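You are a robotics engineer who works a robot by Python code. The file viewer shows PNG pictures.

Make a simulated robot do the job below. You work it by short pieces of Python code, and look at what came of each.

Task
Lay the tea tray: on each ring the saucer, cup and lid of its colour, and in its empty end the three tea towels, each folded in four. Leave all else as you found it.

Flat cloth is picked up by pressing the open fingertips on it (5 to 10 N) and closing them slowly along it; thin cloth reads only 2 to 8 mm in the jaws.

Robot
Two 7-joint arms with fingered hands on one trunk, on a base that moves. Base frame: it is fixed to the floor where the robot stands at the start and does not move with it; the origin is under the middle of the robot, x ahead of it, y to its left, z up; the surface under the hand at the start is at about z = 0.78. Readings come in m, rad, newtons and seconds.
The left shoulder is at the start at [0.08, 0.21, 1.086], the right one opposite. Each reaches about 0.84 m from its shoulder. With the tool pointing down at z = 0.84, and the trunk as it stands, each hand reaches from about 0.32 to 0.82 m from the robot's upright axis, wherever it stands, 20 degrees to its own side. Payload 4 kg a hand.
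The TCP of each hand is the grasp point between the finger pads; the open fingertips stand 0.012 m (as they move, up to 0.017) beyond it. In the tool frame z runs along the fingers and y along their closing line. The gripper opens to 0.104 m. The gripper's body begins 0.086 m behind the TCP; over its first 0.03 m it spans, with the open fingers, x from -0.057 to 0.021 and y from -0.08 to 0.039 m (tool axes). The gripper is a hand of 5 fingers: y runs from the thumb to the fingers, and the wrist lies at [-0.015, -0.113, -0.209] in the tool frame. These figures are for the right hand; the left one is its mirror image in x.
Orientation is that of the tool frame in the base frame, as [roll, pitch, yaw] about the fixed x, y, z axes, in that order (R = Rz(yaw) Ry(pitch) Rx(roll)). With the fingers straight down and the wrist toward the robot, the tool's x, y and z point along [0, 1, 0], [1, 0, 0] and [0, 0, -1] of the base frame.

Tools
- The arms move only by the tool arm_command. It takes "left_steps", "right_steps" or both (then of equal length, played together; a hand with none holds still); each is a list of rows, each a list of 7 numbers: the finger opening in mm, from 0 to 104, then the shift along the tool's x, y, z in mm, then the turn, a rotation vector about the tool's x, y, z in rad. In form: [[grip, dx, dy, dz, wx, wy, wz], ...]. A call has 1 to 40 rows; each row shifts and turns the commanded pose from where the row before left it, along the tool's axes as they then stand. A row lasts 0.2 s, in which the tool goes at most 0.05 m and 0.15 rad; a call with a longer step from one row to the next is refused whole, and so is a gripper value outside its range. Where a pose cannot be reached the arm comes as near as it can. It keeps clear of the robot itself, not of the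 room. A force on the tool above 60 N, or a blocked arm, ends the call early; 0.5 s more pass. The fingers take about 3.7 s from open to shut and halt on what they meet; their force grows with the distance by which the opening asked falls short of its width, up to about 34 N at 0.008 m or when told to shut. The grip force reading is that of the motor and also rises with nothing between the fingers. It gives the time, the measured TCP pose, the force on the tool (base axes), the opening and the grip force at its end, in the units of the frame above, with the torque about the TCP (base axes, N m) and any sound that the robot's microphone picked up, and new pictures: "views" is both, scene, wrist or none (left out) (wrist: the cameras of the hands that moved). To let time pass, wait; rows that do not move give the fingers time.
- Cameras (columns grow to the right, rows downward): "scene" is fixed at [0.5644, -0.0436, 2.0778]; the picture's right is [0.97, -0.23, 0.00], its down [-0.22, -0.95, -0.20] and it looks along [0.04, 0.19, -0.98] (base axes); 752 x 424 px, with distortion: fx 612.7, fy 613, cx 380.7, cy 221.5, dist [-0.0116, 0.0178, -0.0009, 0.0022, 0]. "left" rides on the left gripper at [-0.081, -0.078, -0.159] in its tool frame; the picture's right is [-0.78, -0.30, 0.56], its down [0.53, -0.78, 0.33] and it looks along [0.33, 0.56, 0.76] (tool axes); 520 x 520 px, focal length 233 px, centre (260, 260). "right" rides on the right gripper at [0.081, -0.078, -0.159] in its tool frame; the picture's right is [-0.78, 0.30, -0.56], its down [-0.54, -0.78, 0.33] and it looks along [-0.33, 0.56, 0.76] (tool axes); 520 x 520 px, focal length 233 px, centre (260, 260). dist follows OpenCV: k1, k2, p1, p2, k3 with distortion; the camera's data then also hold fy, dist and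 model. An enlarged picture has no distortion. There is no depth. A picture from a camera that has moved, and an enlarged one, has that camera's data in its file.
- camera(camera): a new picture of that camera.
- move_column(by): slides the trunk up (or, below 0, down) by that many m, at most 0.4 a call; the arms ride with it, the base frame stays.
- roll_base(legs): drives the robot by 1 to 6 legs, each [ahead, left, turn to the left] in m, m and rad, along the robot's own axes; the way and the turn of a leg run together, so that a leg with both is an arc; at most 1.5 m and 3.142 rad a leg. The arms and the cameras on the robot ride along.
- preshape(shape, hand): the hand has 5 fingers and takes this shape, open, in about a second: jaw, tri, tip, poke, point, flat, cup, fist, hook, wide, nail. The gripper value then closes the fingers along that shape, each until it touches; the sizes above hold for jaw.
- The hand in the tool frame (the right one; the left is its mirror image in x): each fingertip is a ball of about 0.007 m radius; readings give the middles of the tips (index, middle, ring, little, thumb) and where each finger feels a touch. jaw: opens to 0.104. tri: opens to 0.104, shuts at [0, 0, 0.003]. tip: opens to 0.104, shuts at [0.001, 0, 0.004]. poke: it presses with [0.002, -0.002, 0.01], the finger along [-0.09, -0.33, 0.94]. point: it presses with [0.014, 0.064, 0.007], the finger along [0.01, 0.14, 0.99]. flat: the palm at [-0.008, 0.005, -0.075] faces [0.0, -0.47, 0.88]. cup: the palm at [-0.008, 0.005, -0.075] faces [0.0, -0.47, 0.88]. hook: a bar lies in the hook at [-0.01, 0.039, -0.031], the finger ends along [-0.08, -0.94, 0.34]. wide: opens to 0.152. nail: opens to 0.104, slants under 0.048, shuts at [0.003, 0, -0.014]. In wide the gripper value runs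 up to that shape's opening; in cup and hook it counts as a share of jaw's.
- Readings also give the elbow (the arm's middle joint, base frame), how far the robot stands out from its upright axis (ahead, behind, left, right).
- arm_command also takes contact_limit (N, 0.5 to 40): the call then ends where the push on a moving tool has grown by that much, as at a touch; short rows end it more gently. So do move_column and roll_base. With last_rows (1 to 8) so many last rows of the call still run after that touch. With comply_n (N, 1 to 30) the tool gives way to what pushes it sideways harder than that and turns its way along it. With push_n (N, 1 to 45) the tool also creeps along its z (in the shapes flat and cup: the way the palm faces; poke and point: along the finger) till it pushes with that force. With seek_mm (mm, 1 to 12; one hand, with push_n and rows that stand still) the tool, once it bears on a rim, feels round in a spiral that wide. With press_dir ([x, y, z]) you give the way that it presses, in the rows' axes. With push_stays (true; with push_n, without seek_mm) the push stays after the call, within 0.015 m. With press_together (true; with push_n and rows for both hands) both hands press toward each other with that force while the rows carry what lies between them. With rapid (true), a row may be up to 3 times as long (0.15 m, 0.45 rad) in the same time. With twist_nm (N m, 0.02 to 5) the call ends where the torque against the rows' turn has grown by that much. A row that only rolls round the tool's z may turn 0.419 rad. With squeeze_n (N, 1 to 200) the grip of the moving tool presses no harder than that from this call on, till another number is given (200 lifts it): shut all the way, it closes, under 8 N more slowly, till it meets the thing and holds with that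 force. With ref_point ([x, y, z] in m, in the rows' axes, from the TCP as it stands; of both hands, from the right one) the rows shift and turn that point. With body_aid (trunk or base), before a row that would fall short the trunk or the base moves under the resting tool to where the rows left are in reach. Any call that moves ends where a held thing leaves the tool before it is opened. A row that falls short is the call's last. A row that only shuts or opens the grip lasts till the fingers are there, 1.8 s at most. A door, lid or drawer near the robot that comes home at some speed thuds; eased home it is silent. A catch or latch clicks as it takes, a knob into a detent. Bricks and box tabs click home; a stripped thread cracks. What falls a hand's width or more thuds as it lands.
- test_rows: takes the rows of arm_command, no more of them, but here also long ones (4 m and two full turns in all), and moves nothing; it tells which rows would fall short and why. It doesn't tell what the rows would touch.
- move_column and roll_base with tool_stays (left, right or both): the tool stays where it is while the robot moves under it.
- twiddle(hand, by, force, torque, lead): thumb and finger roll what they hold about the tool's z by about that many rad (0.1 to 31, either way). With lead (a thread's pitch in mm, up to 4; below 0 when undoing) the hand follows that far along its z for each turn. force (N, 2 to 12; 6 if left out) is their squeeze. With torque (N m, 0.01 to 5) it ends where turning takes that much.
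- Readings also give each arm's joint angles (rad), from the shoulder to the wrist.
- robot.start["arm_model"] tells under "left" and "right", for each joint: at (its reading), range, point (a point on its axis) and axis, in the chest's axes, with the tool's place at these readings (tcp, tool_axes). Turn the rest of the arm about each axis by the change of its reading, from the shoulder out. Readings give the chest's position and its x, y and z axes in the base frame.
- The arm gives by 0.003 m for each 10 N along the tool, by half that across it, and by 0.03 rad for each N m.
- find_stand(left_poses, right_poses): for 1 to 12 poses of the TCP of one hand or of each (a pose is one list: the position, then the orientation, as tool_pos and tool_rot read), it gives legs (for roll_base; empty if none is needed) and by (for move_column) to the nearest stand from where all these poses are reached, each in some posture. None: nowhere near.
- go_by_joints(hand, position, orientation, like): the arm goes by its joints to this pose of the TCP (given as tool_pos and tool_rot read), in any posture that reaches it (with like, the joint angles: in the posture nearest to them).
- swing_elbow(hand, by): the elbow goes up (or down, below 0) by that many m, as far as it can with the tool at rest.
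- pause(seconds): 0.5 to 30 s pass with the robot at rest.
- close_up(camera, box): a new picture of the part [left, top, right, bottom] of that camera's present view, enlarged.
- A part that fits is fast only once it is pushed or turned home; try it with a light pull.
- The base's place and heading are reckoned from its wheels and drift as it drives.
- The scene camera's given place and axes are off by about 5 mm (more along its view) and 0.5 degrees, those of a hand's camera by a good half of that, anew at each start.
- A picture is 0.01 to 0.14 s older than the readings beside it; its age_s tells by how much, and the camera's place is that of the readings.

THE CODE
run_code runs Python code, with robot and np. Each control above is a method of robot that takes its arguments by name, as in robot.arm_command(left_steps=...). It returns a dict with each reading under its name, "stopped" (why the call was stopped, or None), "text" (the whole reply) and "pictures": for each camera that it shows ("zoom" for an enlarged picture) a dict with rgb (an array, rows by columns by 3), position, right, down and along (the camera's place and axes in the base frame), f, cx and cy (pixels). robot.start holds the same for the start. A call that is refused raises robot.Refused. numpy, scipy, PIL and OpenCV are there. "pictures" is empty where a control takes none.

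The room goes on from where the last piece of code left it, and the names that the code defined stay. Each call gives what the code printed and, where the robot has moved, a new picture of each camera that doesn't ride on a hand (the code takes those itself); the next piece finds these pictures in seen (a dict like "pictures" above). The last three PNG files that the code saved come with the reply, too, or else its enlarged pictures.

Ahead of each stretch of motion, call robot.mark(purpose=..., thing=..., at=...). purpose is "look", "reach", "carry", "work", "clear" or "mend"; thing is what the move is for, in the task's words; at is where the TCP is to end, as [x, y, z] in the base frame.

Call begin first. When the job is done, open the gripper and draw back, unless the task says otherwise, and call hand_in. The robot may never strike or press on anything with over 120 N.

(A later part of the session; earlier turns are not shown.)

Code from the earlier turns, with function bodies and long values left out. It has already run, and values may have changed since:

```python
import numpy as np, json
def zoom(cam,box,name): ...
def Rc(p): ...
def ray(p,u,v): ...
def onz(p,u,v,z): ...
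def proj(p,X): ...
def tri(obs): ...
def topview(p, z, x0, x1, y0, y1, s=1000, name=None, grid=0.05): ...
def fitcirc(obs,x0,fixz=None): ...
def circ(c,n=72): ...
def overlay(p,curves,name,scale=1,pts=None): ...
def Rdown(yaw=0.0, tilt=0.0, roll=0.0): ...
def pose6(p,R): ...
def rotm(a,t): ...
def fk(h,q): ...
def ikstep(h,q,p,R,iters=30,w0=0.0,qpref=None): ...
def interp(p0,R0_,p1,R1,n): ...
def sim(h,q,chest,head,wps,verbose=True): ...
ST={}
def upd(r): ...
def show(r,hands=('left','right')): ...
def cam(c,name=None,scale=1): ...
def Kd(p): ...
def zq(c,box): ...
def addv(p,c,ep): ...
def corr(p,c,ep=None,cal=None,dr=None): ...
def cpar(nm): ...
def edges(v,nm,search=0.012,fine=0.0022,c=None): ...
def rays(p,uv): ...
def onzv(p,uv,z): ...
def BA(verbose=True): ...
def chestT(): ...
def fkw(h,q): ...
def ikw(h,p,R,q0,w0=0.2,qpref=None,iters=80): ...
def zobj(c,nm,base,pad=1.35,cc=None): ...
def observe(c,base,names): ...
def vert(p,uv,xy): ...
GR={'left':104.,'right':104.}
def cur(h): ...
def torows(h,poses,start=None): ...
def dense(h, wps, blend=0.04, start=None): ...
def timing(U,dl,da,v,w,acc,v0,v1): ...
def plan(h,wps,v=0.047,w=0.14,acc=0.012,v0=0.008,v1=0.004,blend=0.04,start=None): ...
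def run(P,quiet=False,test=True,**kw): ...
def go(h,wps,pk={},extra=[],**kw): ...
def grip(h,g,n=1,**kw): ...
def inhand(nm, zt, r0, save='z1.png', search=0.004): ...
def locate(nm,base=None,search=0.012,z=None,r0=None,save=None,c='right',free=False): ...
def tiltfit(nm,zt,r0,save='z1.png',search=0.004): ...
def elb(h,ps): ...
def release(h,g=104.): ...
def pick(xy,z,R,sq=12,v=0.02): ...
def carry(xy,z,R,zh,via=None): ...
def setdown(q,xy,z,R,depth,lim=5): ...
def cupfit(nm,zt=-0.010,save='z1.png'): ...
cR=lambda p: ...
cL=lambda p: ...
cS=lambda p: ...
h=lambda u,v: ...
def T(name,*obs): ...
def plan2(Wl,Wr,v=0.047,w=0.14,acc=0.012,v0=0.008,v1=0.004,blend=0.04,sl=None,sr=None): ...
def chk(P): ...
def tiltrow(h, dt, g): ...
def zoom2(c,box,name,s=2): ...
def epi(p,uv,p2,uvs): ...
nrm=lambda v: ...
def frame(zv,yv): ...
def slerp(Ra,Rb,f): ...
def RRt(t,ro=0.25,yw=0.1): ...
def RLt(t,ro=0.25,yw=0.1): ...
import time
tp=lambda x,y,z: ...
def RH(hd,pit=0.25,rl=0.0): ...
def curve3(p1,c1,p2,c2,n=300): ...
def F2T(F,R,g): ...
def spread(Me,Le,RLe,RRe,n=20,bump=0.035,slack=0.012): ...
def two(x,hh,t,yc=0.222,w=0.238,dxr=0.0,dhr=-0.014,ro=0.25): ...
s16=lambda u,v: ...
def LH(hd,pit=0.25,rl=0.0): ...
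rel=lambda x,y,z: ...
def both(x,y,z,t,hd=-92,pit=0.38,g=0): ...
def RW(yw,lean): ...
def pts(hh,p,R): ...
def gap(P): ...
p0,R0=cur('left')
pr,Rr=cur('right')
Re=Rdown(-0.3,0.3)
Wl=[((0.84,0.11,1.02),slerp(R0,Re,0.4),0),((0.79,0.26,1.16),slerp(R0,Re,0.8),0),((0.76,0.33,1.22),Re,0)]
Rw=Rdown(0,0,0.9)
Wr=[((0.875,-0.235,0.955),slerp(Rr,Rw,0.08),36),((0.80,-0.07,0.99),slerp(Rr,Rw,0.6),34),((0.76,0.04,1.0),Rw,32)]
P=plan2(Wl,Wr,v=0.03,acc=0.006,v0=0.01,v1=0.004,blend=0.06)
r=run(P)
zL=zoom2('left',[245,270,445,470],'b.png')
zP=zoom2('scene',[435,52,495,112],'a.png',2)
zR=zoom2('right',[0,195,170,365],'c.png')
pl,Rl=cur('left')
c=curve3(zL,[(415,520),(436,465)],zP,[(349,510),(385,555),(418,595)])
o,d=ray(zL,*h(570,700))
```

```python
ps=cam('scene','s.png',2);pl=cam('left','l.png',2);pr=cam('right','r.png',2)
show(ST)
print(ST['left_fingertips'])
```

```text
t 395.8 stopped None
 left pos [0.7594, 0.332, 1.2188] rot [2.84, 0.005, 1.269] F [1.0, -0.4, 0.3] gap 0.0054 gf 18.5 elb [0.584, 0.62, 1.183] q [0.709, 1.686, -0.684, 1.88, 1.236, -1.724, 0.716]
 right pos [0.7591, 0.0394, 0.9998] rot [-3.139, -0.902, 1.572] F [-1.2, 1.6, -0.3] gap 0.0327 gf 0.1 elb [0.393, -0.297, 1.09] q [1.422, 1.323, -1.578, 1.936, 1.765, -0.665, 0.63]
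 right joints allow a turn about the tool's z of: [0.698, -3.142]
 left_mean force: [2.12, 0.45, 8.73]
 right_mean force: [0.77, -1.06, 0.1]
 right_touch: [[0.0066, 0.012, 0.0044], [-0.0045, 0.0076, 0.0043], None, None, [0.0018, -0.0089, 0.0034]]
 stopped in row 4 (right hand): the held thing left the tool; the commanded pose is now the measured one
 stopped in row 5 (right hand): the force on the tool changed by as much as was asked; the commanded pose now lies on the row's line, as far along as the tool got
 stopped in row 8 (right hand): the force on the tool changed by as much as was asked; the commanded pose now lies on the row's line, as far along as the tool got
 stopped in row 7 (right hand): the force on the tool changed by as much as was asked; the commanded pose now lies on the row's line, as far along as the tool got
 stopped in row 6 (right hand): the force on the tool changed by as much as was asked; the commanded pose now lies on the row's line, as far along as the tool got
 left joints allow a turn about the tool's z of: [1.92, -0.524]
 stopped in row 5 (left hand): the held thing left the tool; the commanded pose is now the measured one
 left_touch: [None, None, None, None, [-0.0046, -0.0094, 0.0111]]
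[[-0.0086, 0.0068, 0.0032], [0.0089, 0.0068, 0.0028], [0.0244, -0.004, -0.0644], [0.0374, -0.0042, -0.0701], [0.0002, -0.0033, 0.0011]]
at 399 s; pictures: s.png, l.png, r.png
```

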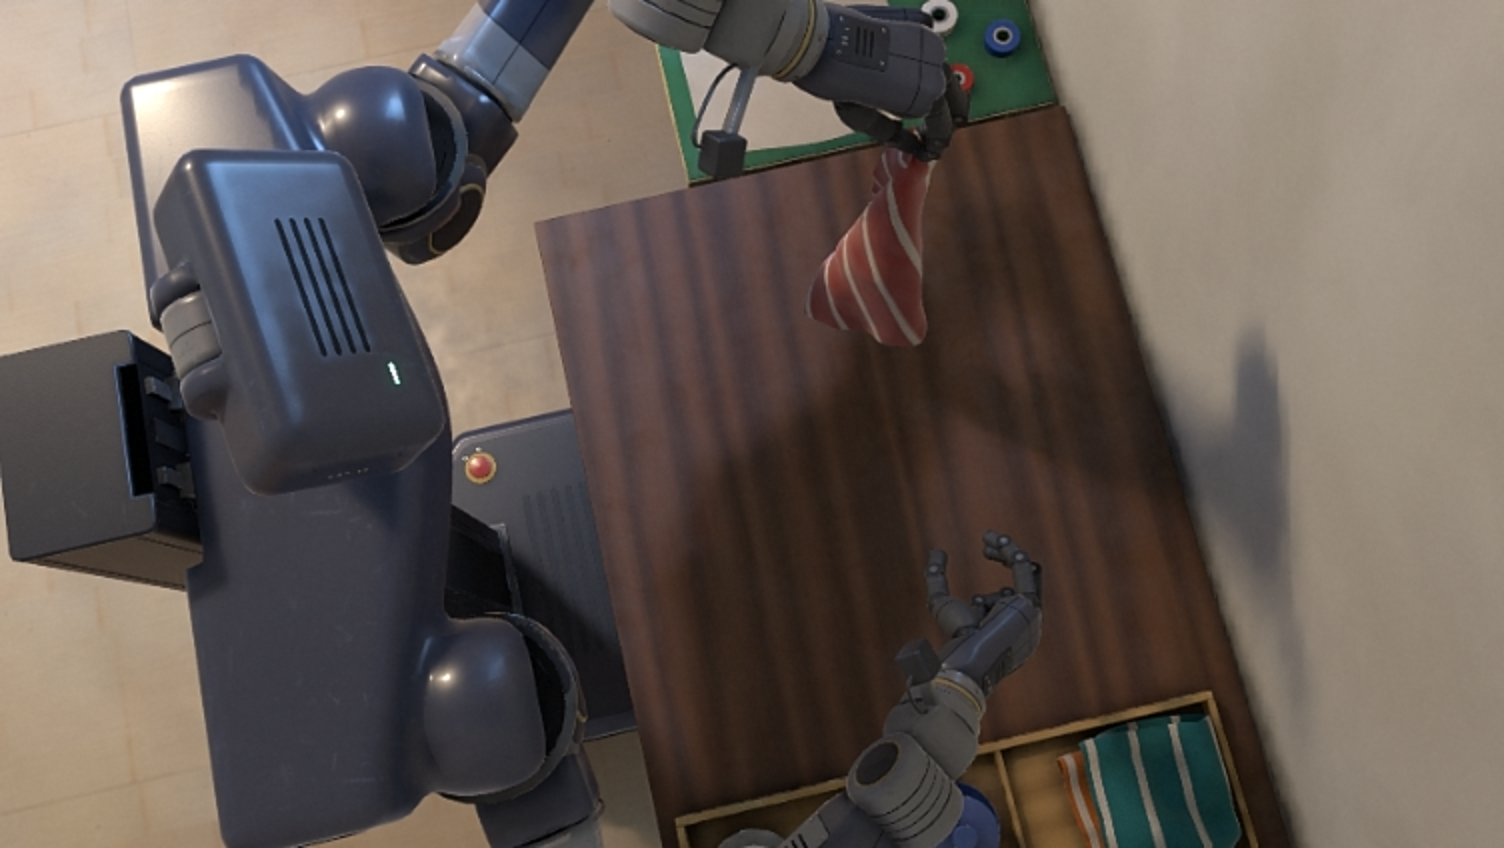

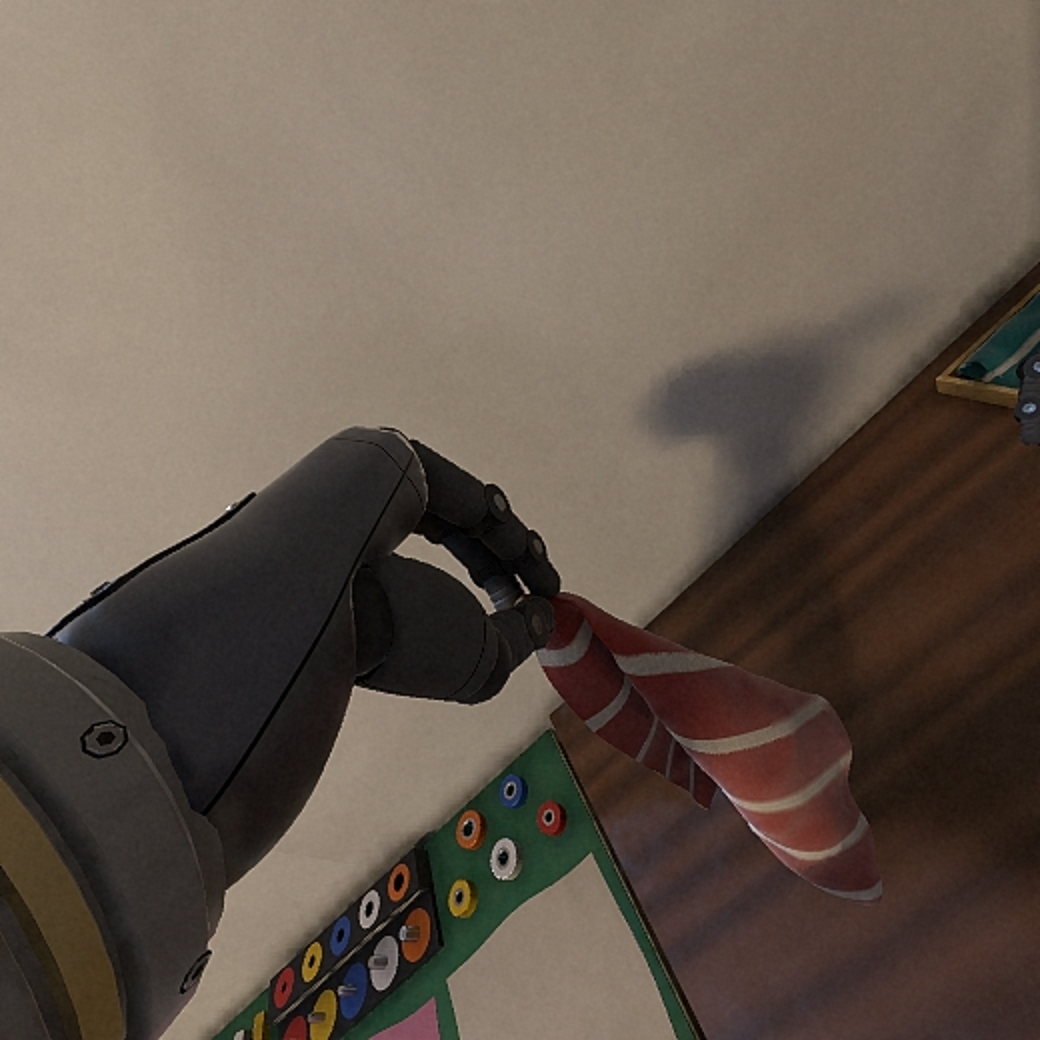

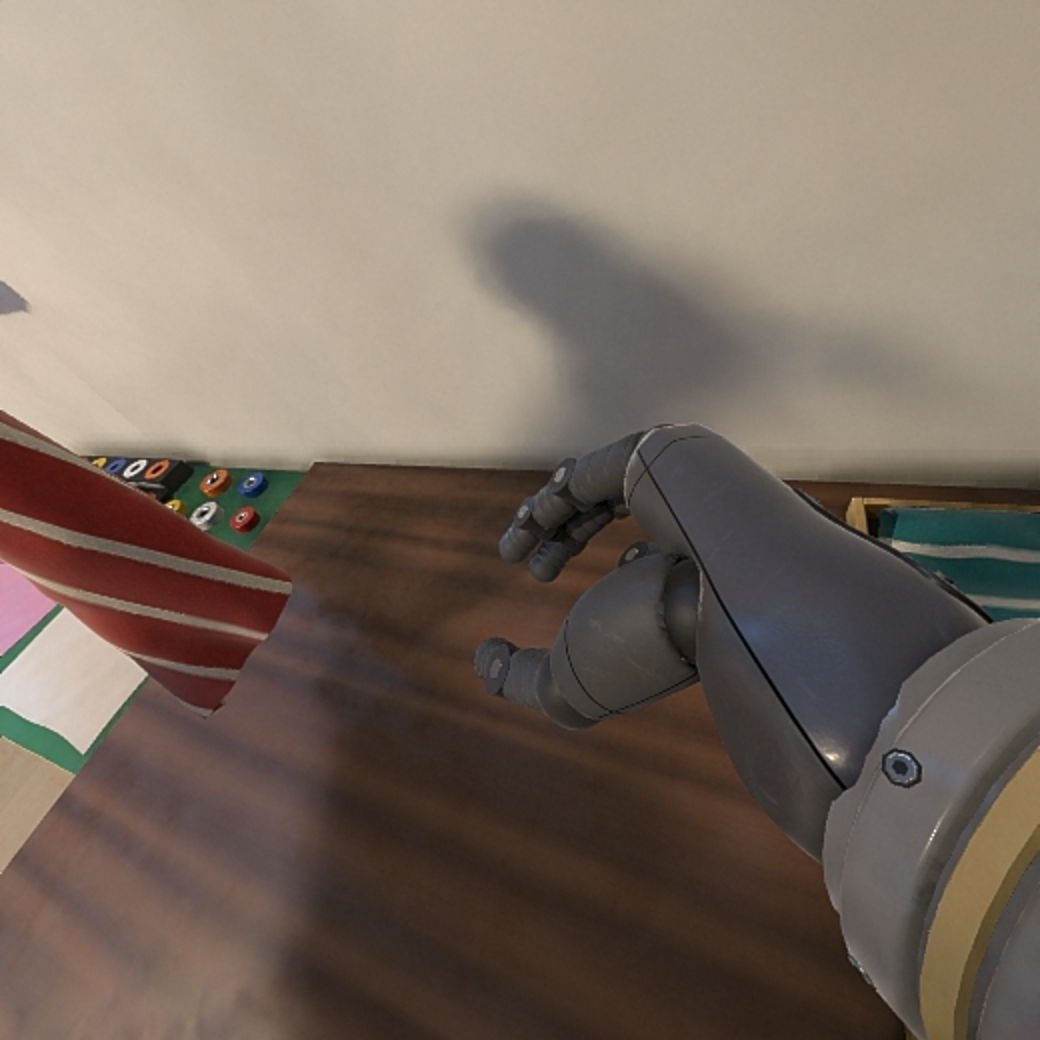

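```python
print(GR)
for pos in [(0.74,0.25,1.24),(0.70,0.22,1.24),(0.70,0.15,1.24),(0.66,0.2,1.24)]:
  for yw,tl in [(-2.2,0.3),(-2.4,0.3),(-2.4,0.1),(-2.6,0.3)]:
    P={'left':plan('left',[(pos,Rdown(yw,tl),0)])}
    t=robot.test_rows(left_steps=torows('left',P['left']))['text']
    print(pos,yw,tl,len(P['left']),t[:160].replace('\n',' '))
```

```text
{'left': np.float64(0.0), 'right': np.float64(32.0)}
(0.74, 0.25, 1.24) -2.2 0.3 17 every row is in reach left fingertips at the last pose, as now bent (base frame): [[0.729, 0.248, 1.239], [0.743, 0.238, 1.24], [0.773, 0.253, 1.301], [0.784, 0
(0.74, 0.25, 1.24) -2.4 0.3 18 left hand would fall short: row 17 (row 17: joint 6 at its end (1 is at the shoulder); short by 0.003 m and 0.07 rad; the last pose is in reach with the trunk m
(0.74, 0.25, 1.24) -2.4 0.1 18 left hand would fall short: row 16, 17 (row 16: the arm would meet the robot's body; short by 0.004 m and 0.087 rad; the last pose is in reach with the trunk mo
(0.74, 0.25, 1.24) -2.6 0.3 20 left hand would fall short: row 17, 18, 19 (row 17: joint 6 at its end (1 is at the shoulder); short by 0.005 m and 0.122 rad; the last pose is in reach with th
(0.7, 0.22, 1.24) -2.2 0.3 17 every row is in reach left fingertips at the last pose, as now bent (base frame): [[0.689, 0.219, 1.239], [0.702, 0.209, 1.24], [0.733, 0.224, 1.301], [0.744, 0
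(0.7, 0.22, 1.24) -2.4 0.3 18 every row is in reach left fingertips at the last pose, as now bent (base frame): [[0.689, 0.221, 1.239], [0.7, 0.208, 1.24], [0.733, 0.217, 1.301], [0.743, 0.2
(0.7, 0.22, 1.24) -2.4 0.1 18 every row is in reach left fingertips at the last pose, as now bent (base frame): [[0.689, 0.221, 1.237], [0.7, 0.208, 1.238], [0.724, 0.208, 1.304], [0.733, 0.
(0.7, 0.22, 1.24) -2.6 0.3 20 left hand would fall short: row 18, 19 (row 18: the arm would meet the robot's body; short by 0.005 m and 0.087 rad; the last pose is in reach with the trunk mo
(0.7, 0.15, 1.24) -2.2 0.3 17 every row is in reach left fingertips at the last pose, as now bent (base frame): [[0.688, 0.148, 1.238], [0.702, 0.138, 1.239], [0.733, 0.153, 1.3], [0.744, 0.
(0.7, 0.15, 1.24) -2.4 0.3 18 every row is in reach left fingertips at the last pose, as now bent (base frame): [[0.689, 0.151, 1.239], [0.7, 0.138, 1.24], [0.733, 0.147, 1.301], [0.743, 0.1
(0.7, 0.15, 1.24) -2.4 0.1 18 every row is in reach left fingertips at the last pose, as now bent (base frame): [[0.689, 0.151, 1.237], [0.7, 0.138, 1.238], [0.724, 0.138, 1.304], [0.733, 0.
(0.7, 0.15, 1.24) -2.6 0.3 20 left hand would fall short: row 19 (row 19: joint 6 at its end (1 is at the shoulder); short by 0.005 m and 0.07 rad; the last pose is in reach with the trunk m
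(0.66, 0.2, 1.24) -2.2 0.3 17 every row is in reach left fingertips at the last pose, as now bent (base frame): [[0.649, 0.198, 1.239], [0.663, 0.189, 1.24], [0.693, 0.204, 1.3], [0.704, 0.1
(0.66, 0.2, 1.24) -2.4 0.3 18 every row is in reach left fingertips at the last pose, as now bent (base frame): [[0.649, 0.201, 1.238], [0.66, 0.188, 1.239], [0.693, 0.197, 1.3], [0.703, 0.1
(0.66, 0.2, 1.24) -2.4 0.1 18 every row is in reach left fingertips at the last pose, as now bent (base frame): [[0.649, 0.201, 1.237], [0.66, 0.189, 1.238], [0.684, 0.188, 1.304], [0.693, 0
(0.66, 0.2, 1.24) -2.6 0.3 20 every row is in reach left fingertips at the last pose, as now bent (base frame): [[0.649, 0.203, 1.239], [0.658, 0.188, 1.24], [0.692, 0.19, 1.3], [0.7, 0.181,
at 399 s; pictures: scene
```

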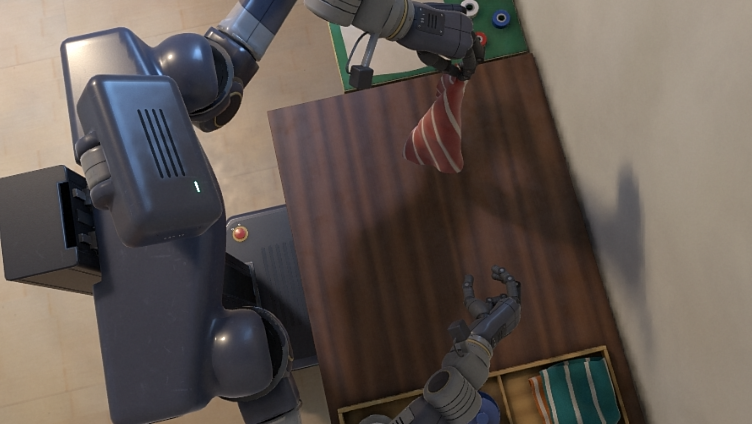

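```python
P=plan2([((0.70,0.26,1.24),Rdown(-2.2,0.3),0)],[((0.775,0.075,0.95),RH(120,0.25),26)])
chk(P);print(gap(P))
for hd in (130,140,150,160):
    Q={'right':plan('right',[((0.775,0.075,0.95),RH(120,0.25),26),((0.72,0.22,0.93),RH(hd,0.25),26)])}
    print(hd);chk(Q)
```

```text
17 rows: every row is in reach
left elbow y 0.52..0.62 zmin 1.13 end [0.64 0.52 1.2 ] [ 0.34  1.73 -0.78  0.99  2.33 -1.99 -0.95] err 0.007
right elbow y -0.30..-0.23 zmin 0.99 end [ 0.49 -0.23  0.99] [ 1.    0.98 -1.37  1.2   2.33 -1.27 -0.14] err 0.000
0.3495295723723946
130
11 rows: every row is in reach
right elbow y -0.30..-0.18 zmin 0.97 end [ 0.52 -0.18  0.97] [ 0.78  0.89 -1.47  1.35  2.26 -1.04 -0.1 ] err 0.000
140
11 rows: every row is in reach
right elbow y -0.30..-0.17 zmin 0.99 end [ 0.56 -0.17  0.99] [ 0.62  0.96 -1.41  1.17  2.34 -1.24 -0.2 ] err 0.000
150
12 rows: every row is in reach
right elbow y -0.30..-0.14 zmin 0.99 end [ 0.59 -0.14  1.  ] [ 0.46  1.02 -1.37  0.96  2.4  -1.43 -0.29] err 0.000
160
13 rows: every row is in reach
right elbow y -0.30..-0.10 zmin 0.99 end [ 0.62 -0.1   1.02] [ 0.29  1.09 -1.35  0.73  2.44 -1.64 -0.38] err 0.000
at 399 s; pictures: scene
```

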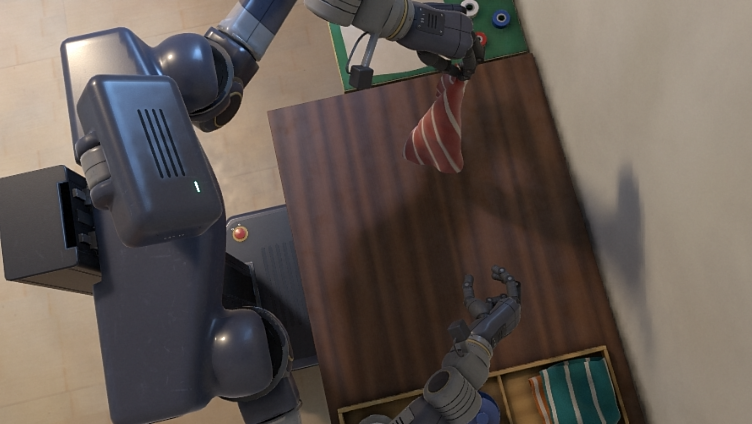

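```python
P=plan2([((0.70,0.26,1.265),Rdown(-2.2,0.3),0)],[((0.775,0.075,0.975),RH(120,0.25),26)])
chk(P)
robot.mark(purpose='reach',thing='red tea towel',at=[0.775,0.075,0.975])
r=run(P)
robot.pause(seconds=0.8)
ps=cS(cam('scene','s.png',2));pl=cL(cam('left','l.png',2));pr=cR(cam('right','r.png',2))
```

```text
17 rows: every row is in reach
left elbow y 0.52..0.62 zmin 1.14 end [0.64 0.52 1.23] [ 0.33  1.82 -0.83  0.91  2.41 -1.99 -0.96] err 0.010
right elbow y -0.30..-0.23 zmin 1.00 end [ 0.49 -0.23  1.  ] [ 1.01  1.01 -1.36  1.25  2.34 -1.26 -0.08] err 0.000
t 403.3 stopped None
 left pos [0.6997, 0.2598, 1.2656] rot [2.843, -0.003, -0.634] F [0.4, 1.7, -0.9] gap 0.0051 gf 17.2 elb [0.638, 0.525, 1.226] q [0.332, 1.822, -0.817, 0.93, 2.402, -2.009, -0.951]
 right pos [0.7758, 0.0752, 0.9751] rot [-3.135, -1.318, 2.084] F [-2.8, 2.4, -0.6] gap 0.0267 gf 0.0 elb [0.485, -0.23, 1.002] q [1.018, 1.012, -1.36, 1.255, 2.332, -1.257, -0.084]
 left joints allow a turn about the tool's z of: [0.0, -0.524]
 right joints allow a turn about the tool's z of: [2.269, -1.222]
at 404 s; pictures: scene, s.png, l.png, r.png
```

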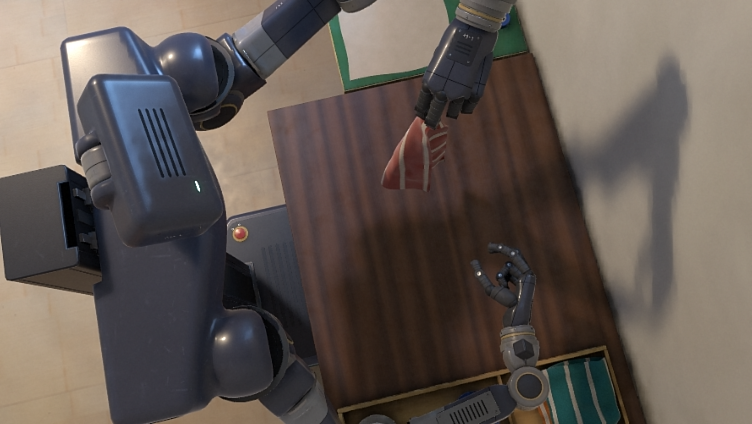

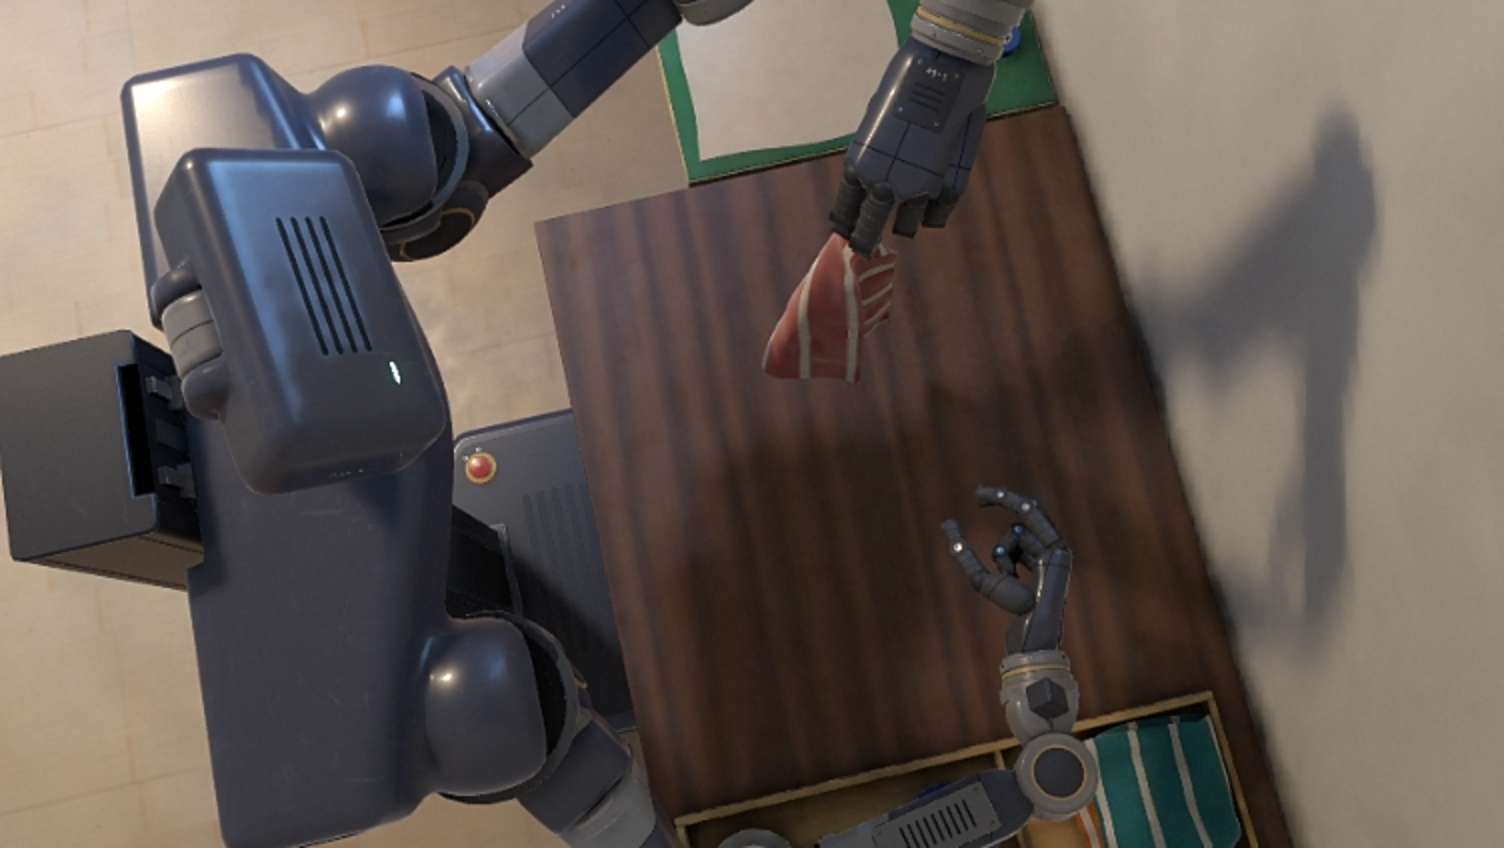

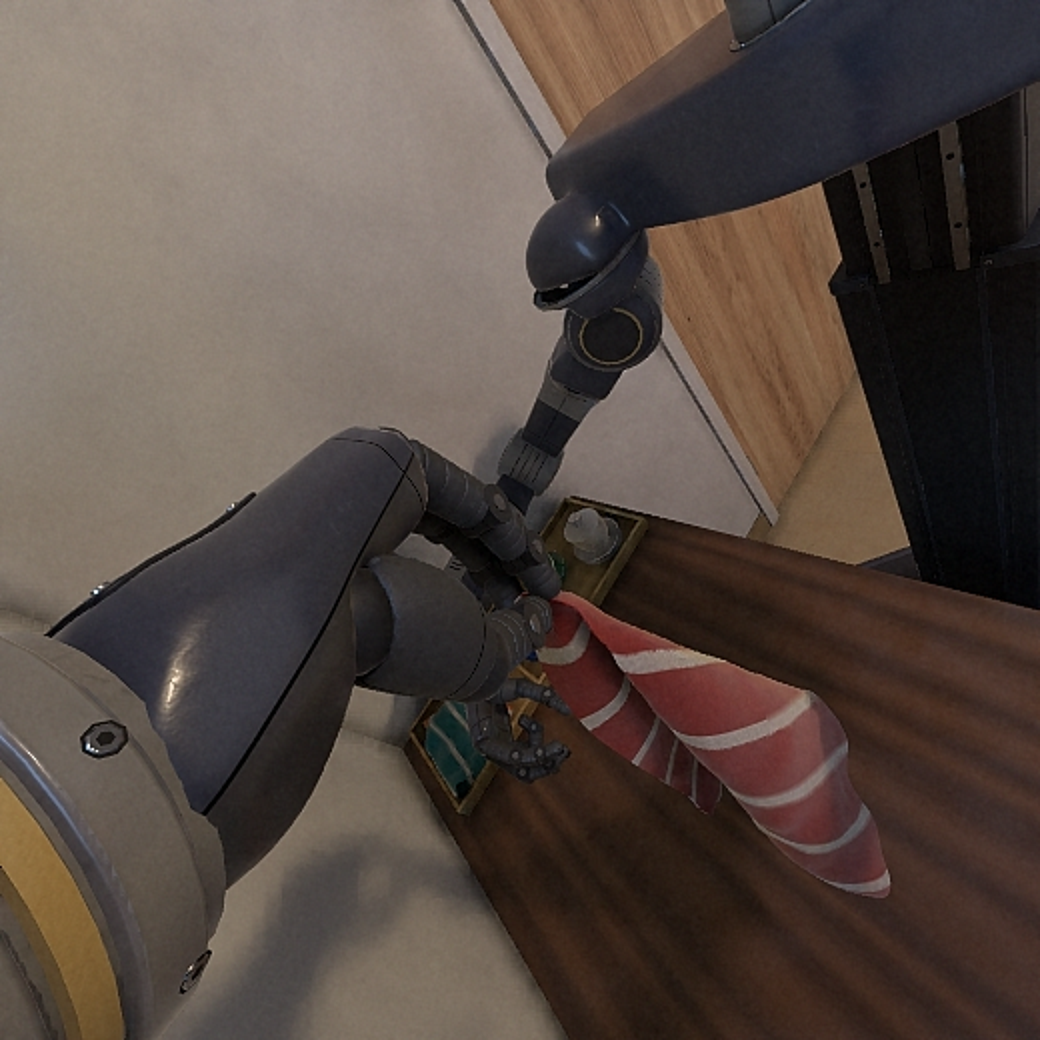

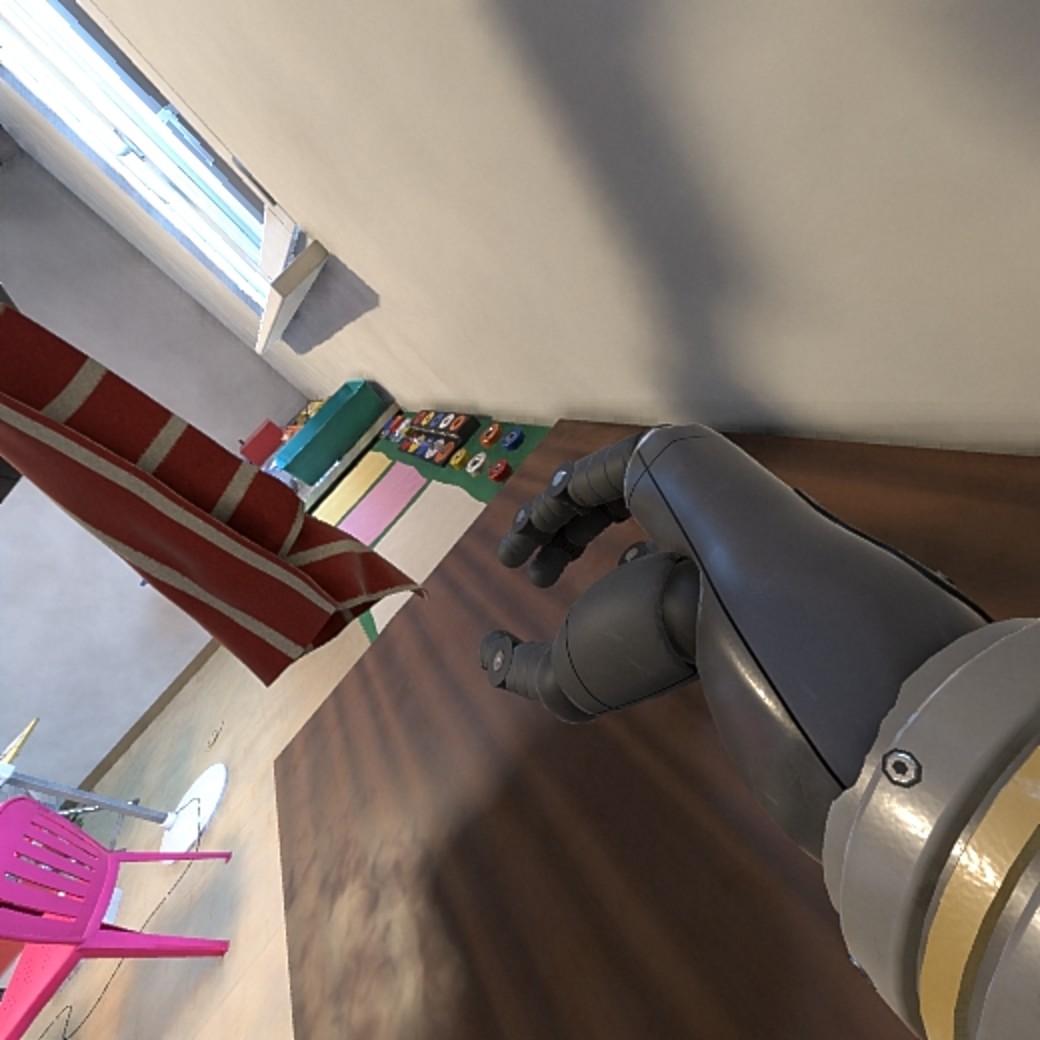

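```python
zr=zoom2('right',[60,200,240,380],'zr.png');zs=zoom2('scene',[350,105,510,195],'zs.png');zl=zoom2('left',[250,280,460,490],'zl.png')
print(zr['rgb'].shape,zs['rgb'].shape,zl['rgb'].shape)
```

```text
(520, 520, 3) (421, 752, 3) (520, 520, 3)
at 404 s; pictures: zr.png, zs.png, zl.png
```

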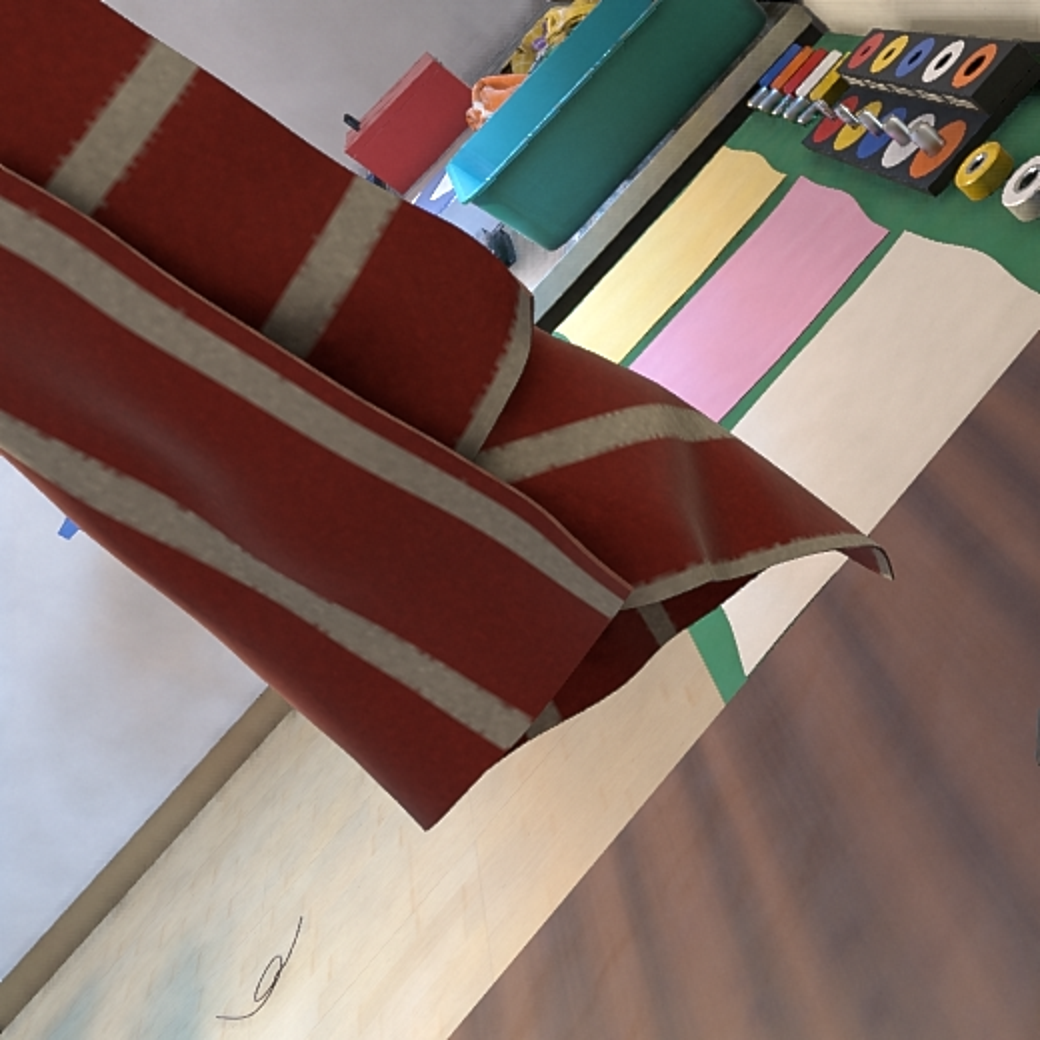

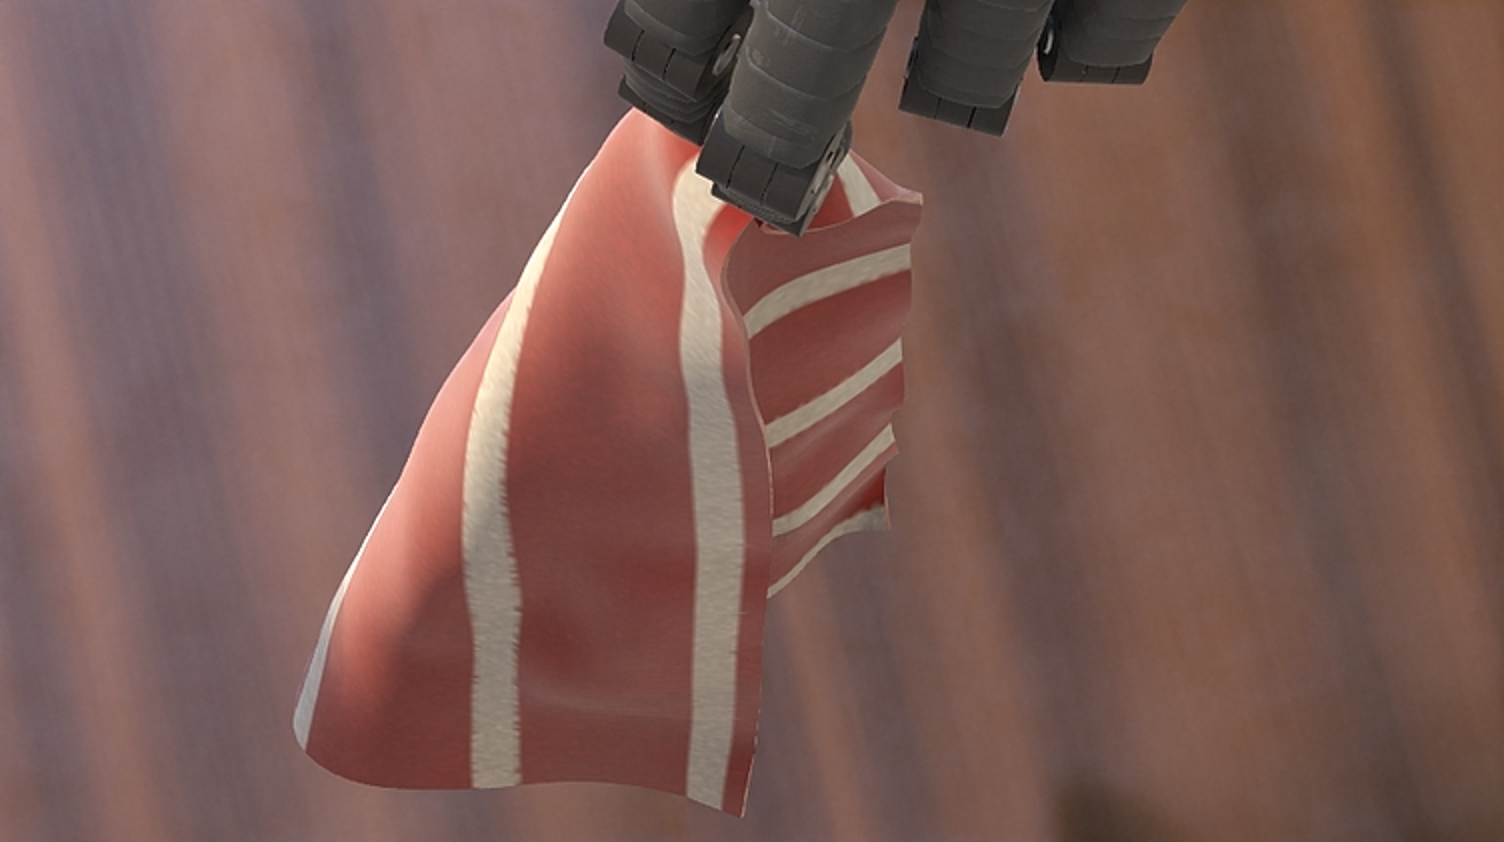

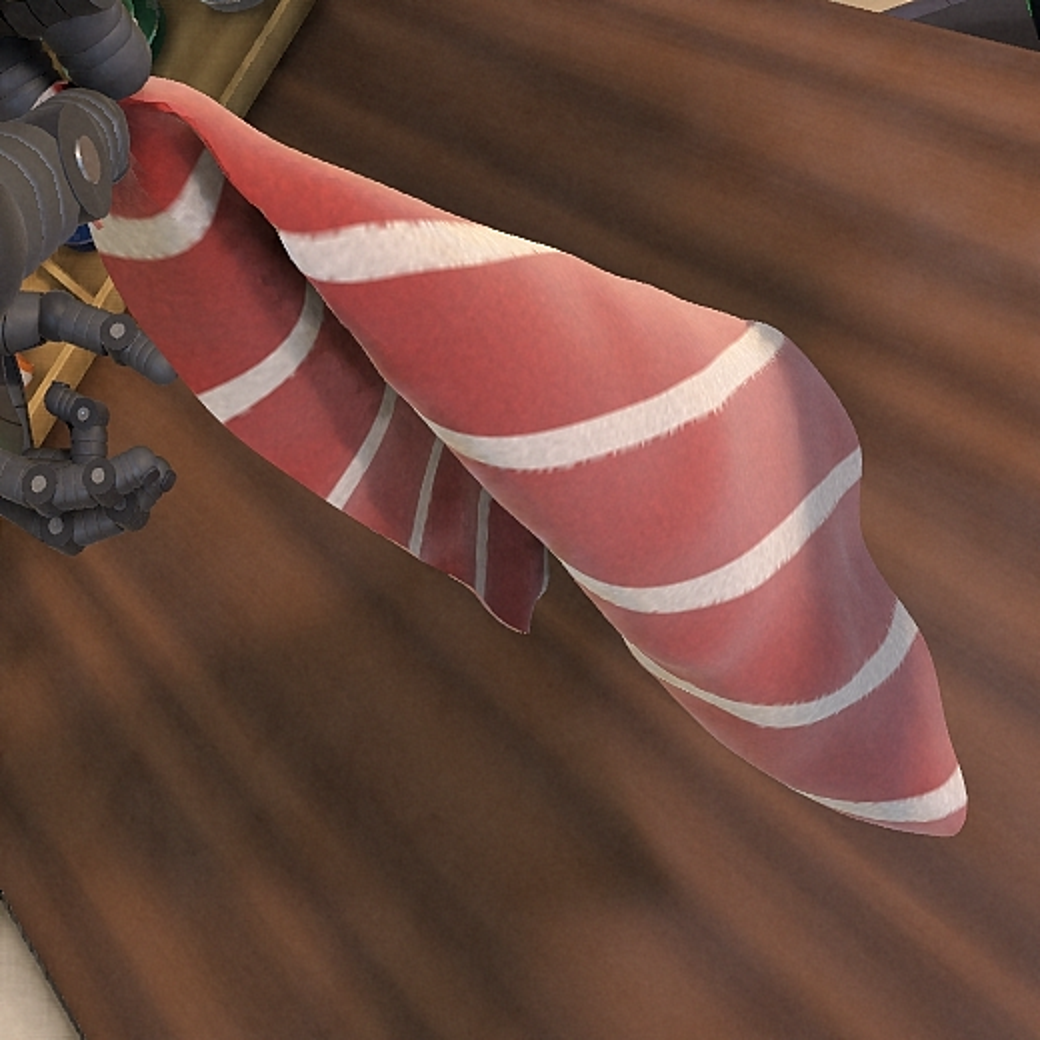

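```python
B2=T('B2',(zr,h(633,586)),(zs,h(742,817)))
s6=T('s6',(zr,h(620,608)),(zs,h(704,803)))
s5=T('s5',(zr,h(520,736)),(zs,h(496,787)))
A1=T('A1',(zr,h(532,296)),(zs,h(897,452)))
A2=T('A2',(zr,h(892,578)),(zs,h(888,528)))
print(np.linalg.norm(s6-s5),np.linalg.norm(B2-cur('left')[0]))
E=curve3(zr,[(580,543),(520,490),(440,442),(300,360),(150,260),(20,178)],zs,[(742,817),(755,740),(766,620),(773,520),(768,440),(750,370),(742,320),(722,265)])
E=curve3(zr,[(590,645),(560,690),(480,775),(430,828)],zs,[(742,817),(690,797),(620,783),(560,782),(480,788),(380,785),(330,768),(300,740)])
```

```text
B2 [0.7067 0.2128 0.9749] [0.0016, 0.0016]
s6 [0.7002 0.218  0.9718] [0.0014, 0.0014]
s5 [0.661  0.2324 0.9644] [0.0011, 0.0011]
A1 [0.7432 0.2643 1.0226] [0.0022, 0.0022]
A2 [0.7482 0.2825 0.892 ] [0.0141, 0.0141]
0.04249870201200529 0.2945996909094982
(580, 543) [752. 756.] [0.7084 0.2207 0.9881] 0.0000
(520, 490) [758. 706.] [0.7098 0.2264 1.0042] 0.0001
(440, 442) [761. 674.] [0.7091 0.2275 1.0232] 0.0001
(300, 360) [765. 627.] [0.7078 0.2282 1.0538] 0.0000
(150, 260) [770. 556.] [0.7076 0.2329 1.0843] 0.0000
(20, 178) [772. 500.] [0.7068 0.2362 1.1081] 0.0001
(590, 645) [655. 790.] [0.6902 0.2226 0.9701] 0.0001
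(560, 690) [581. 782.] [0.6765 0.2286 0.9661] 0.0001
(480, 775) [443. 787.] [0.6497 0.2342 0.9652] 0.0001
(430, 828) [342. 772.] [0.6307 0.2424 0.9628] 0.0001
at 404 s; pictures: none, as the robot has not moved
```

```python
F=np.array([0.6925,0.2260,0.9835]);Rg=RH(146,0.22,0.2);g=30
d=nrm([-0.88,0.45,-0.18])
P={'right':plan('right',[(F-0.055*d-Rg[:,2]*0.004,RH(143,0.22,0.18),g),(F-Rg[:,2]*0.004,Rg,g)],blend=0.025)}
chk(P)
robot.mark(purpose='reach',thing='red tea towel',at=[float(a) for a in F])
r=run(P)
print(r['right_fingertips'],r.get('right_touch'))
zr=zoom2('right',[170,220,330,380],'zr.png');zs=zoom2('scene',[370,140,490,208],'zs.png')
```

```text
7 rows: every row is in reach
right elbow y -0.23..-0.18 zmin 1.01 end [ 0.57 -0.18  1.03] [ 0.64  1.11 -1.44  1.32  2.35 -1.24  0.13] err 0.000
t 405.9 stopped None
 right pos [0.6948, 0.2245, 0.9846] rot [-2.417, -1.279, 1.805] F [-1.5, 1.2, -1.6] gap 0.0291 gf 0.0 elb [0.571, -0.1819, 1.029] q [0.646, 1.108, -1.447, 1.332, 2.354, -1.239, 0.126]
 right joints allow a turn about the tool's z of: [2.094, -1.396]
[[0.0091, 0.0211, 0.0039], [-0.0089, 0.0214, 0.0033], [-0.0254, -0.0069, -0.0553], [-0.0367, -0.0072, -0.061], [-0.0006, -0.0221, 0.0037]] None
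at 406 s; pictures: scene, zr.png, zs.png
```

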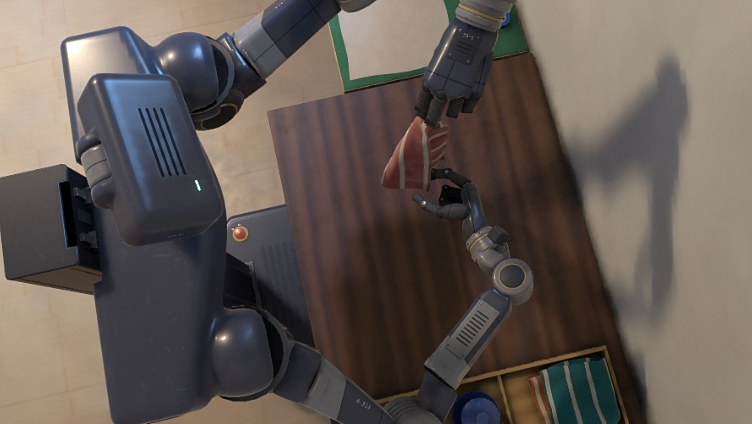

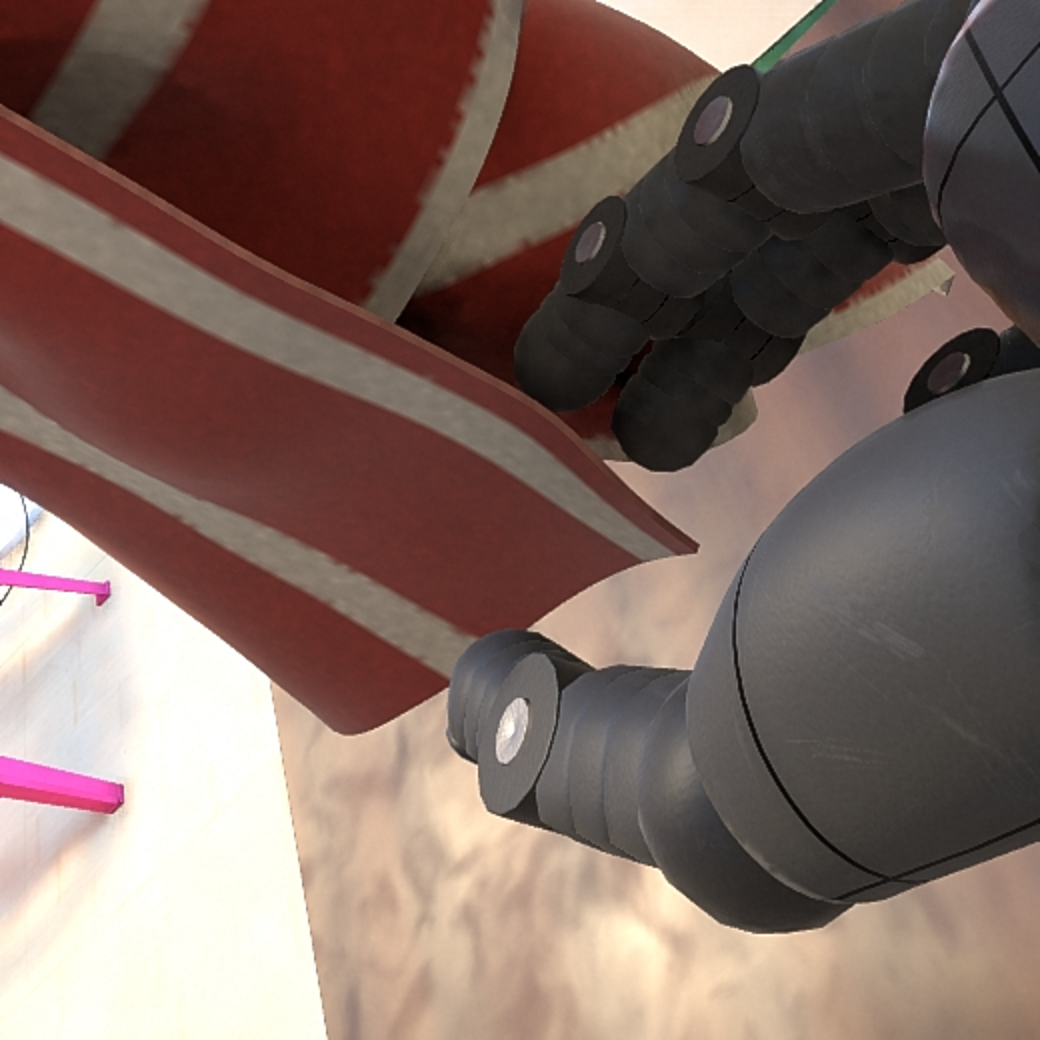

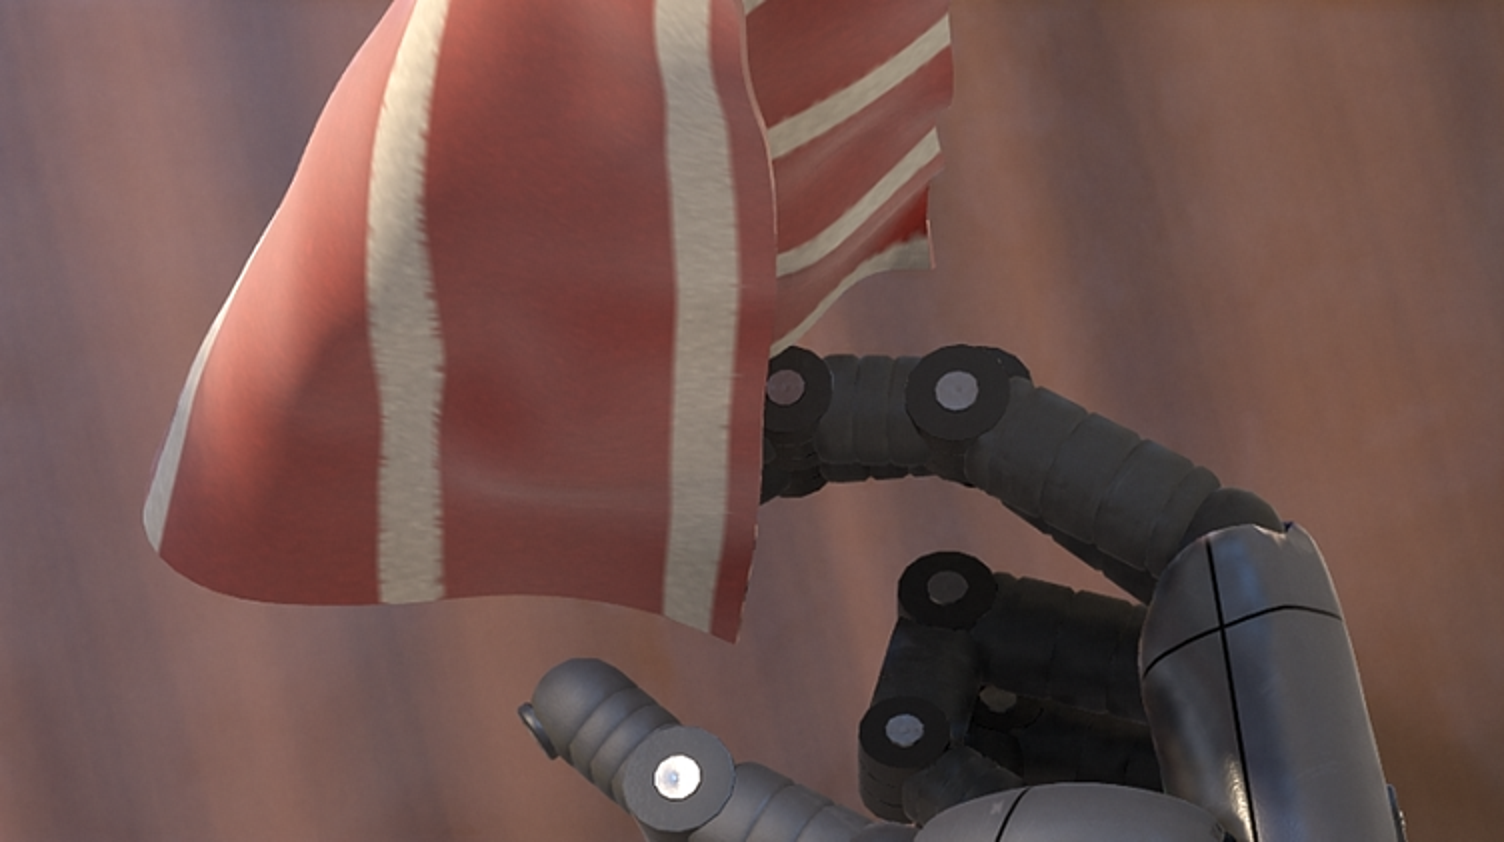

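```python
p,R=cur('right')
for n,a,b in (('B2',(697,548),(737,642)),('s6',(660,558),(687,623))):
    X=T(n,(zr,h(*a)),(zs,h(*b)));print('  tool',(R.T@(X-p)*1000).round(1))
print(proj(zr,[p+R@np.array(t) for t in ([0,0,0.004],[0.009,0,0.004],[-0.009,0,0.004],[-0.0006,-0.0221,0.0037],[0.0091, 0.0211, 0.0039])])*2)
```

```text
B2 [0.7059 0.2144 0.9721] [0.0005, 0.0005]
  tool [-15.5   0.8 -11.9]
s6 [0.6995 0.2194 0.9699] [0.0004, 0.0004]
  tool [-15.9   1.5  -3.4]
[[528.07262322 523.35691226]
 [472.09365177 489.42045657]
 [582.33248911 556.25118465]
 [474.98713275 685.79802685]
 [525.07527212 353.28371517]]
at 406 s; pictures: none, as the robot has not moved
```

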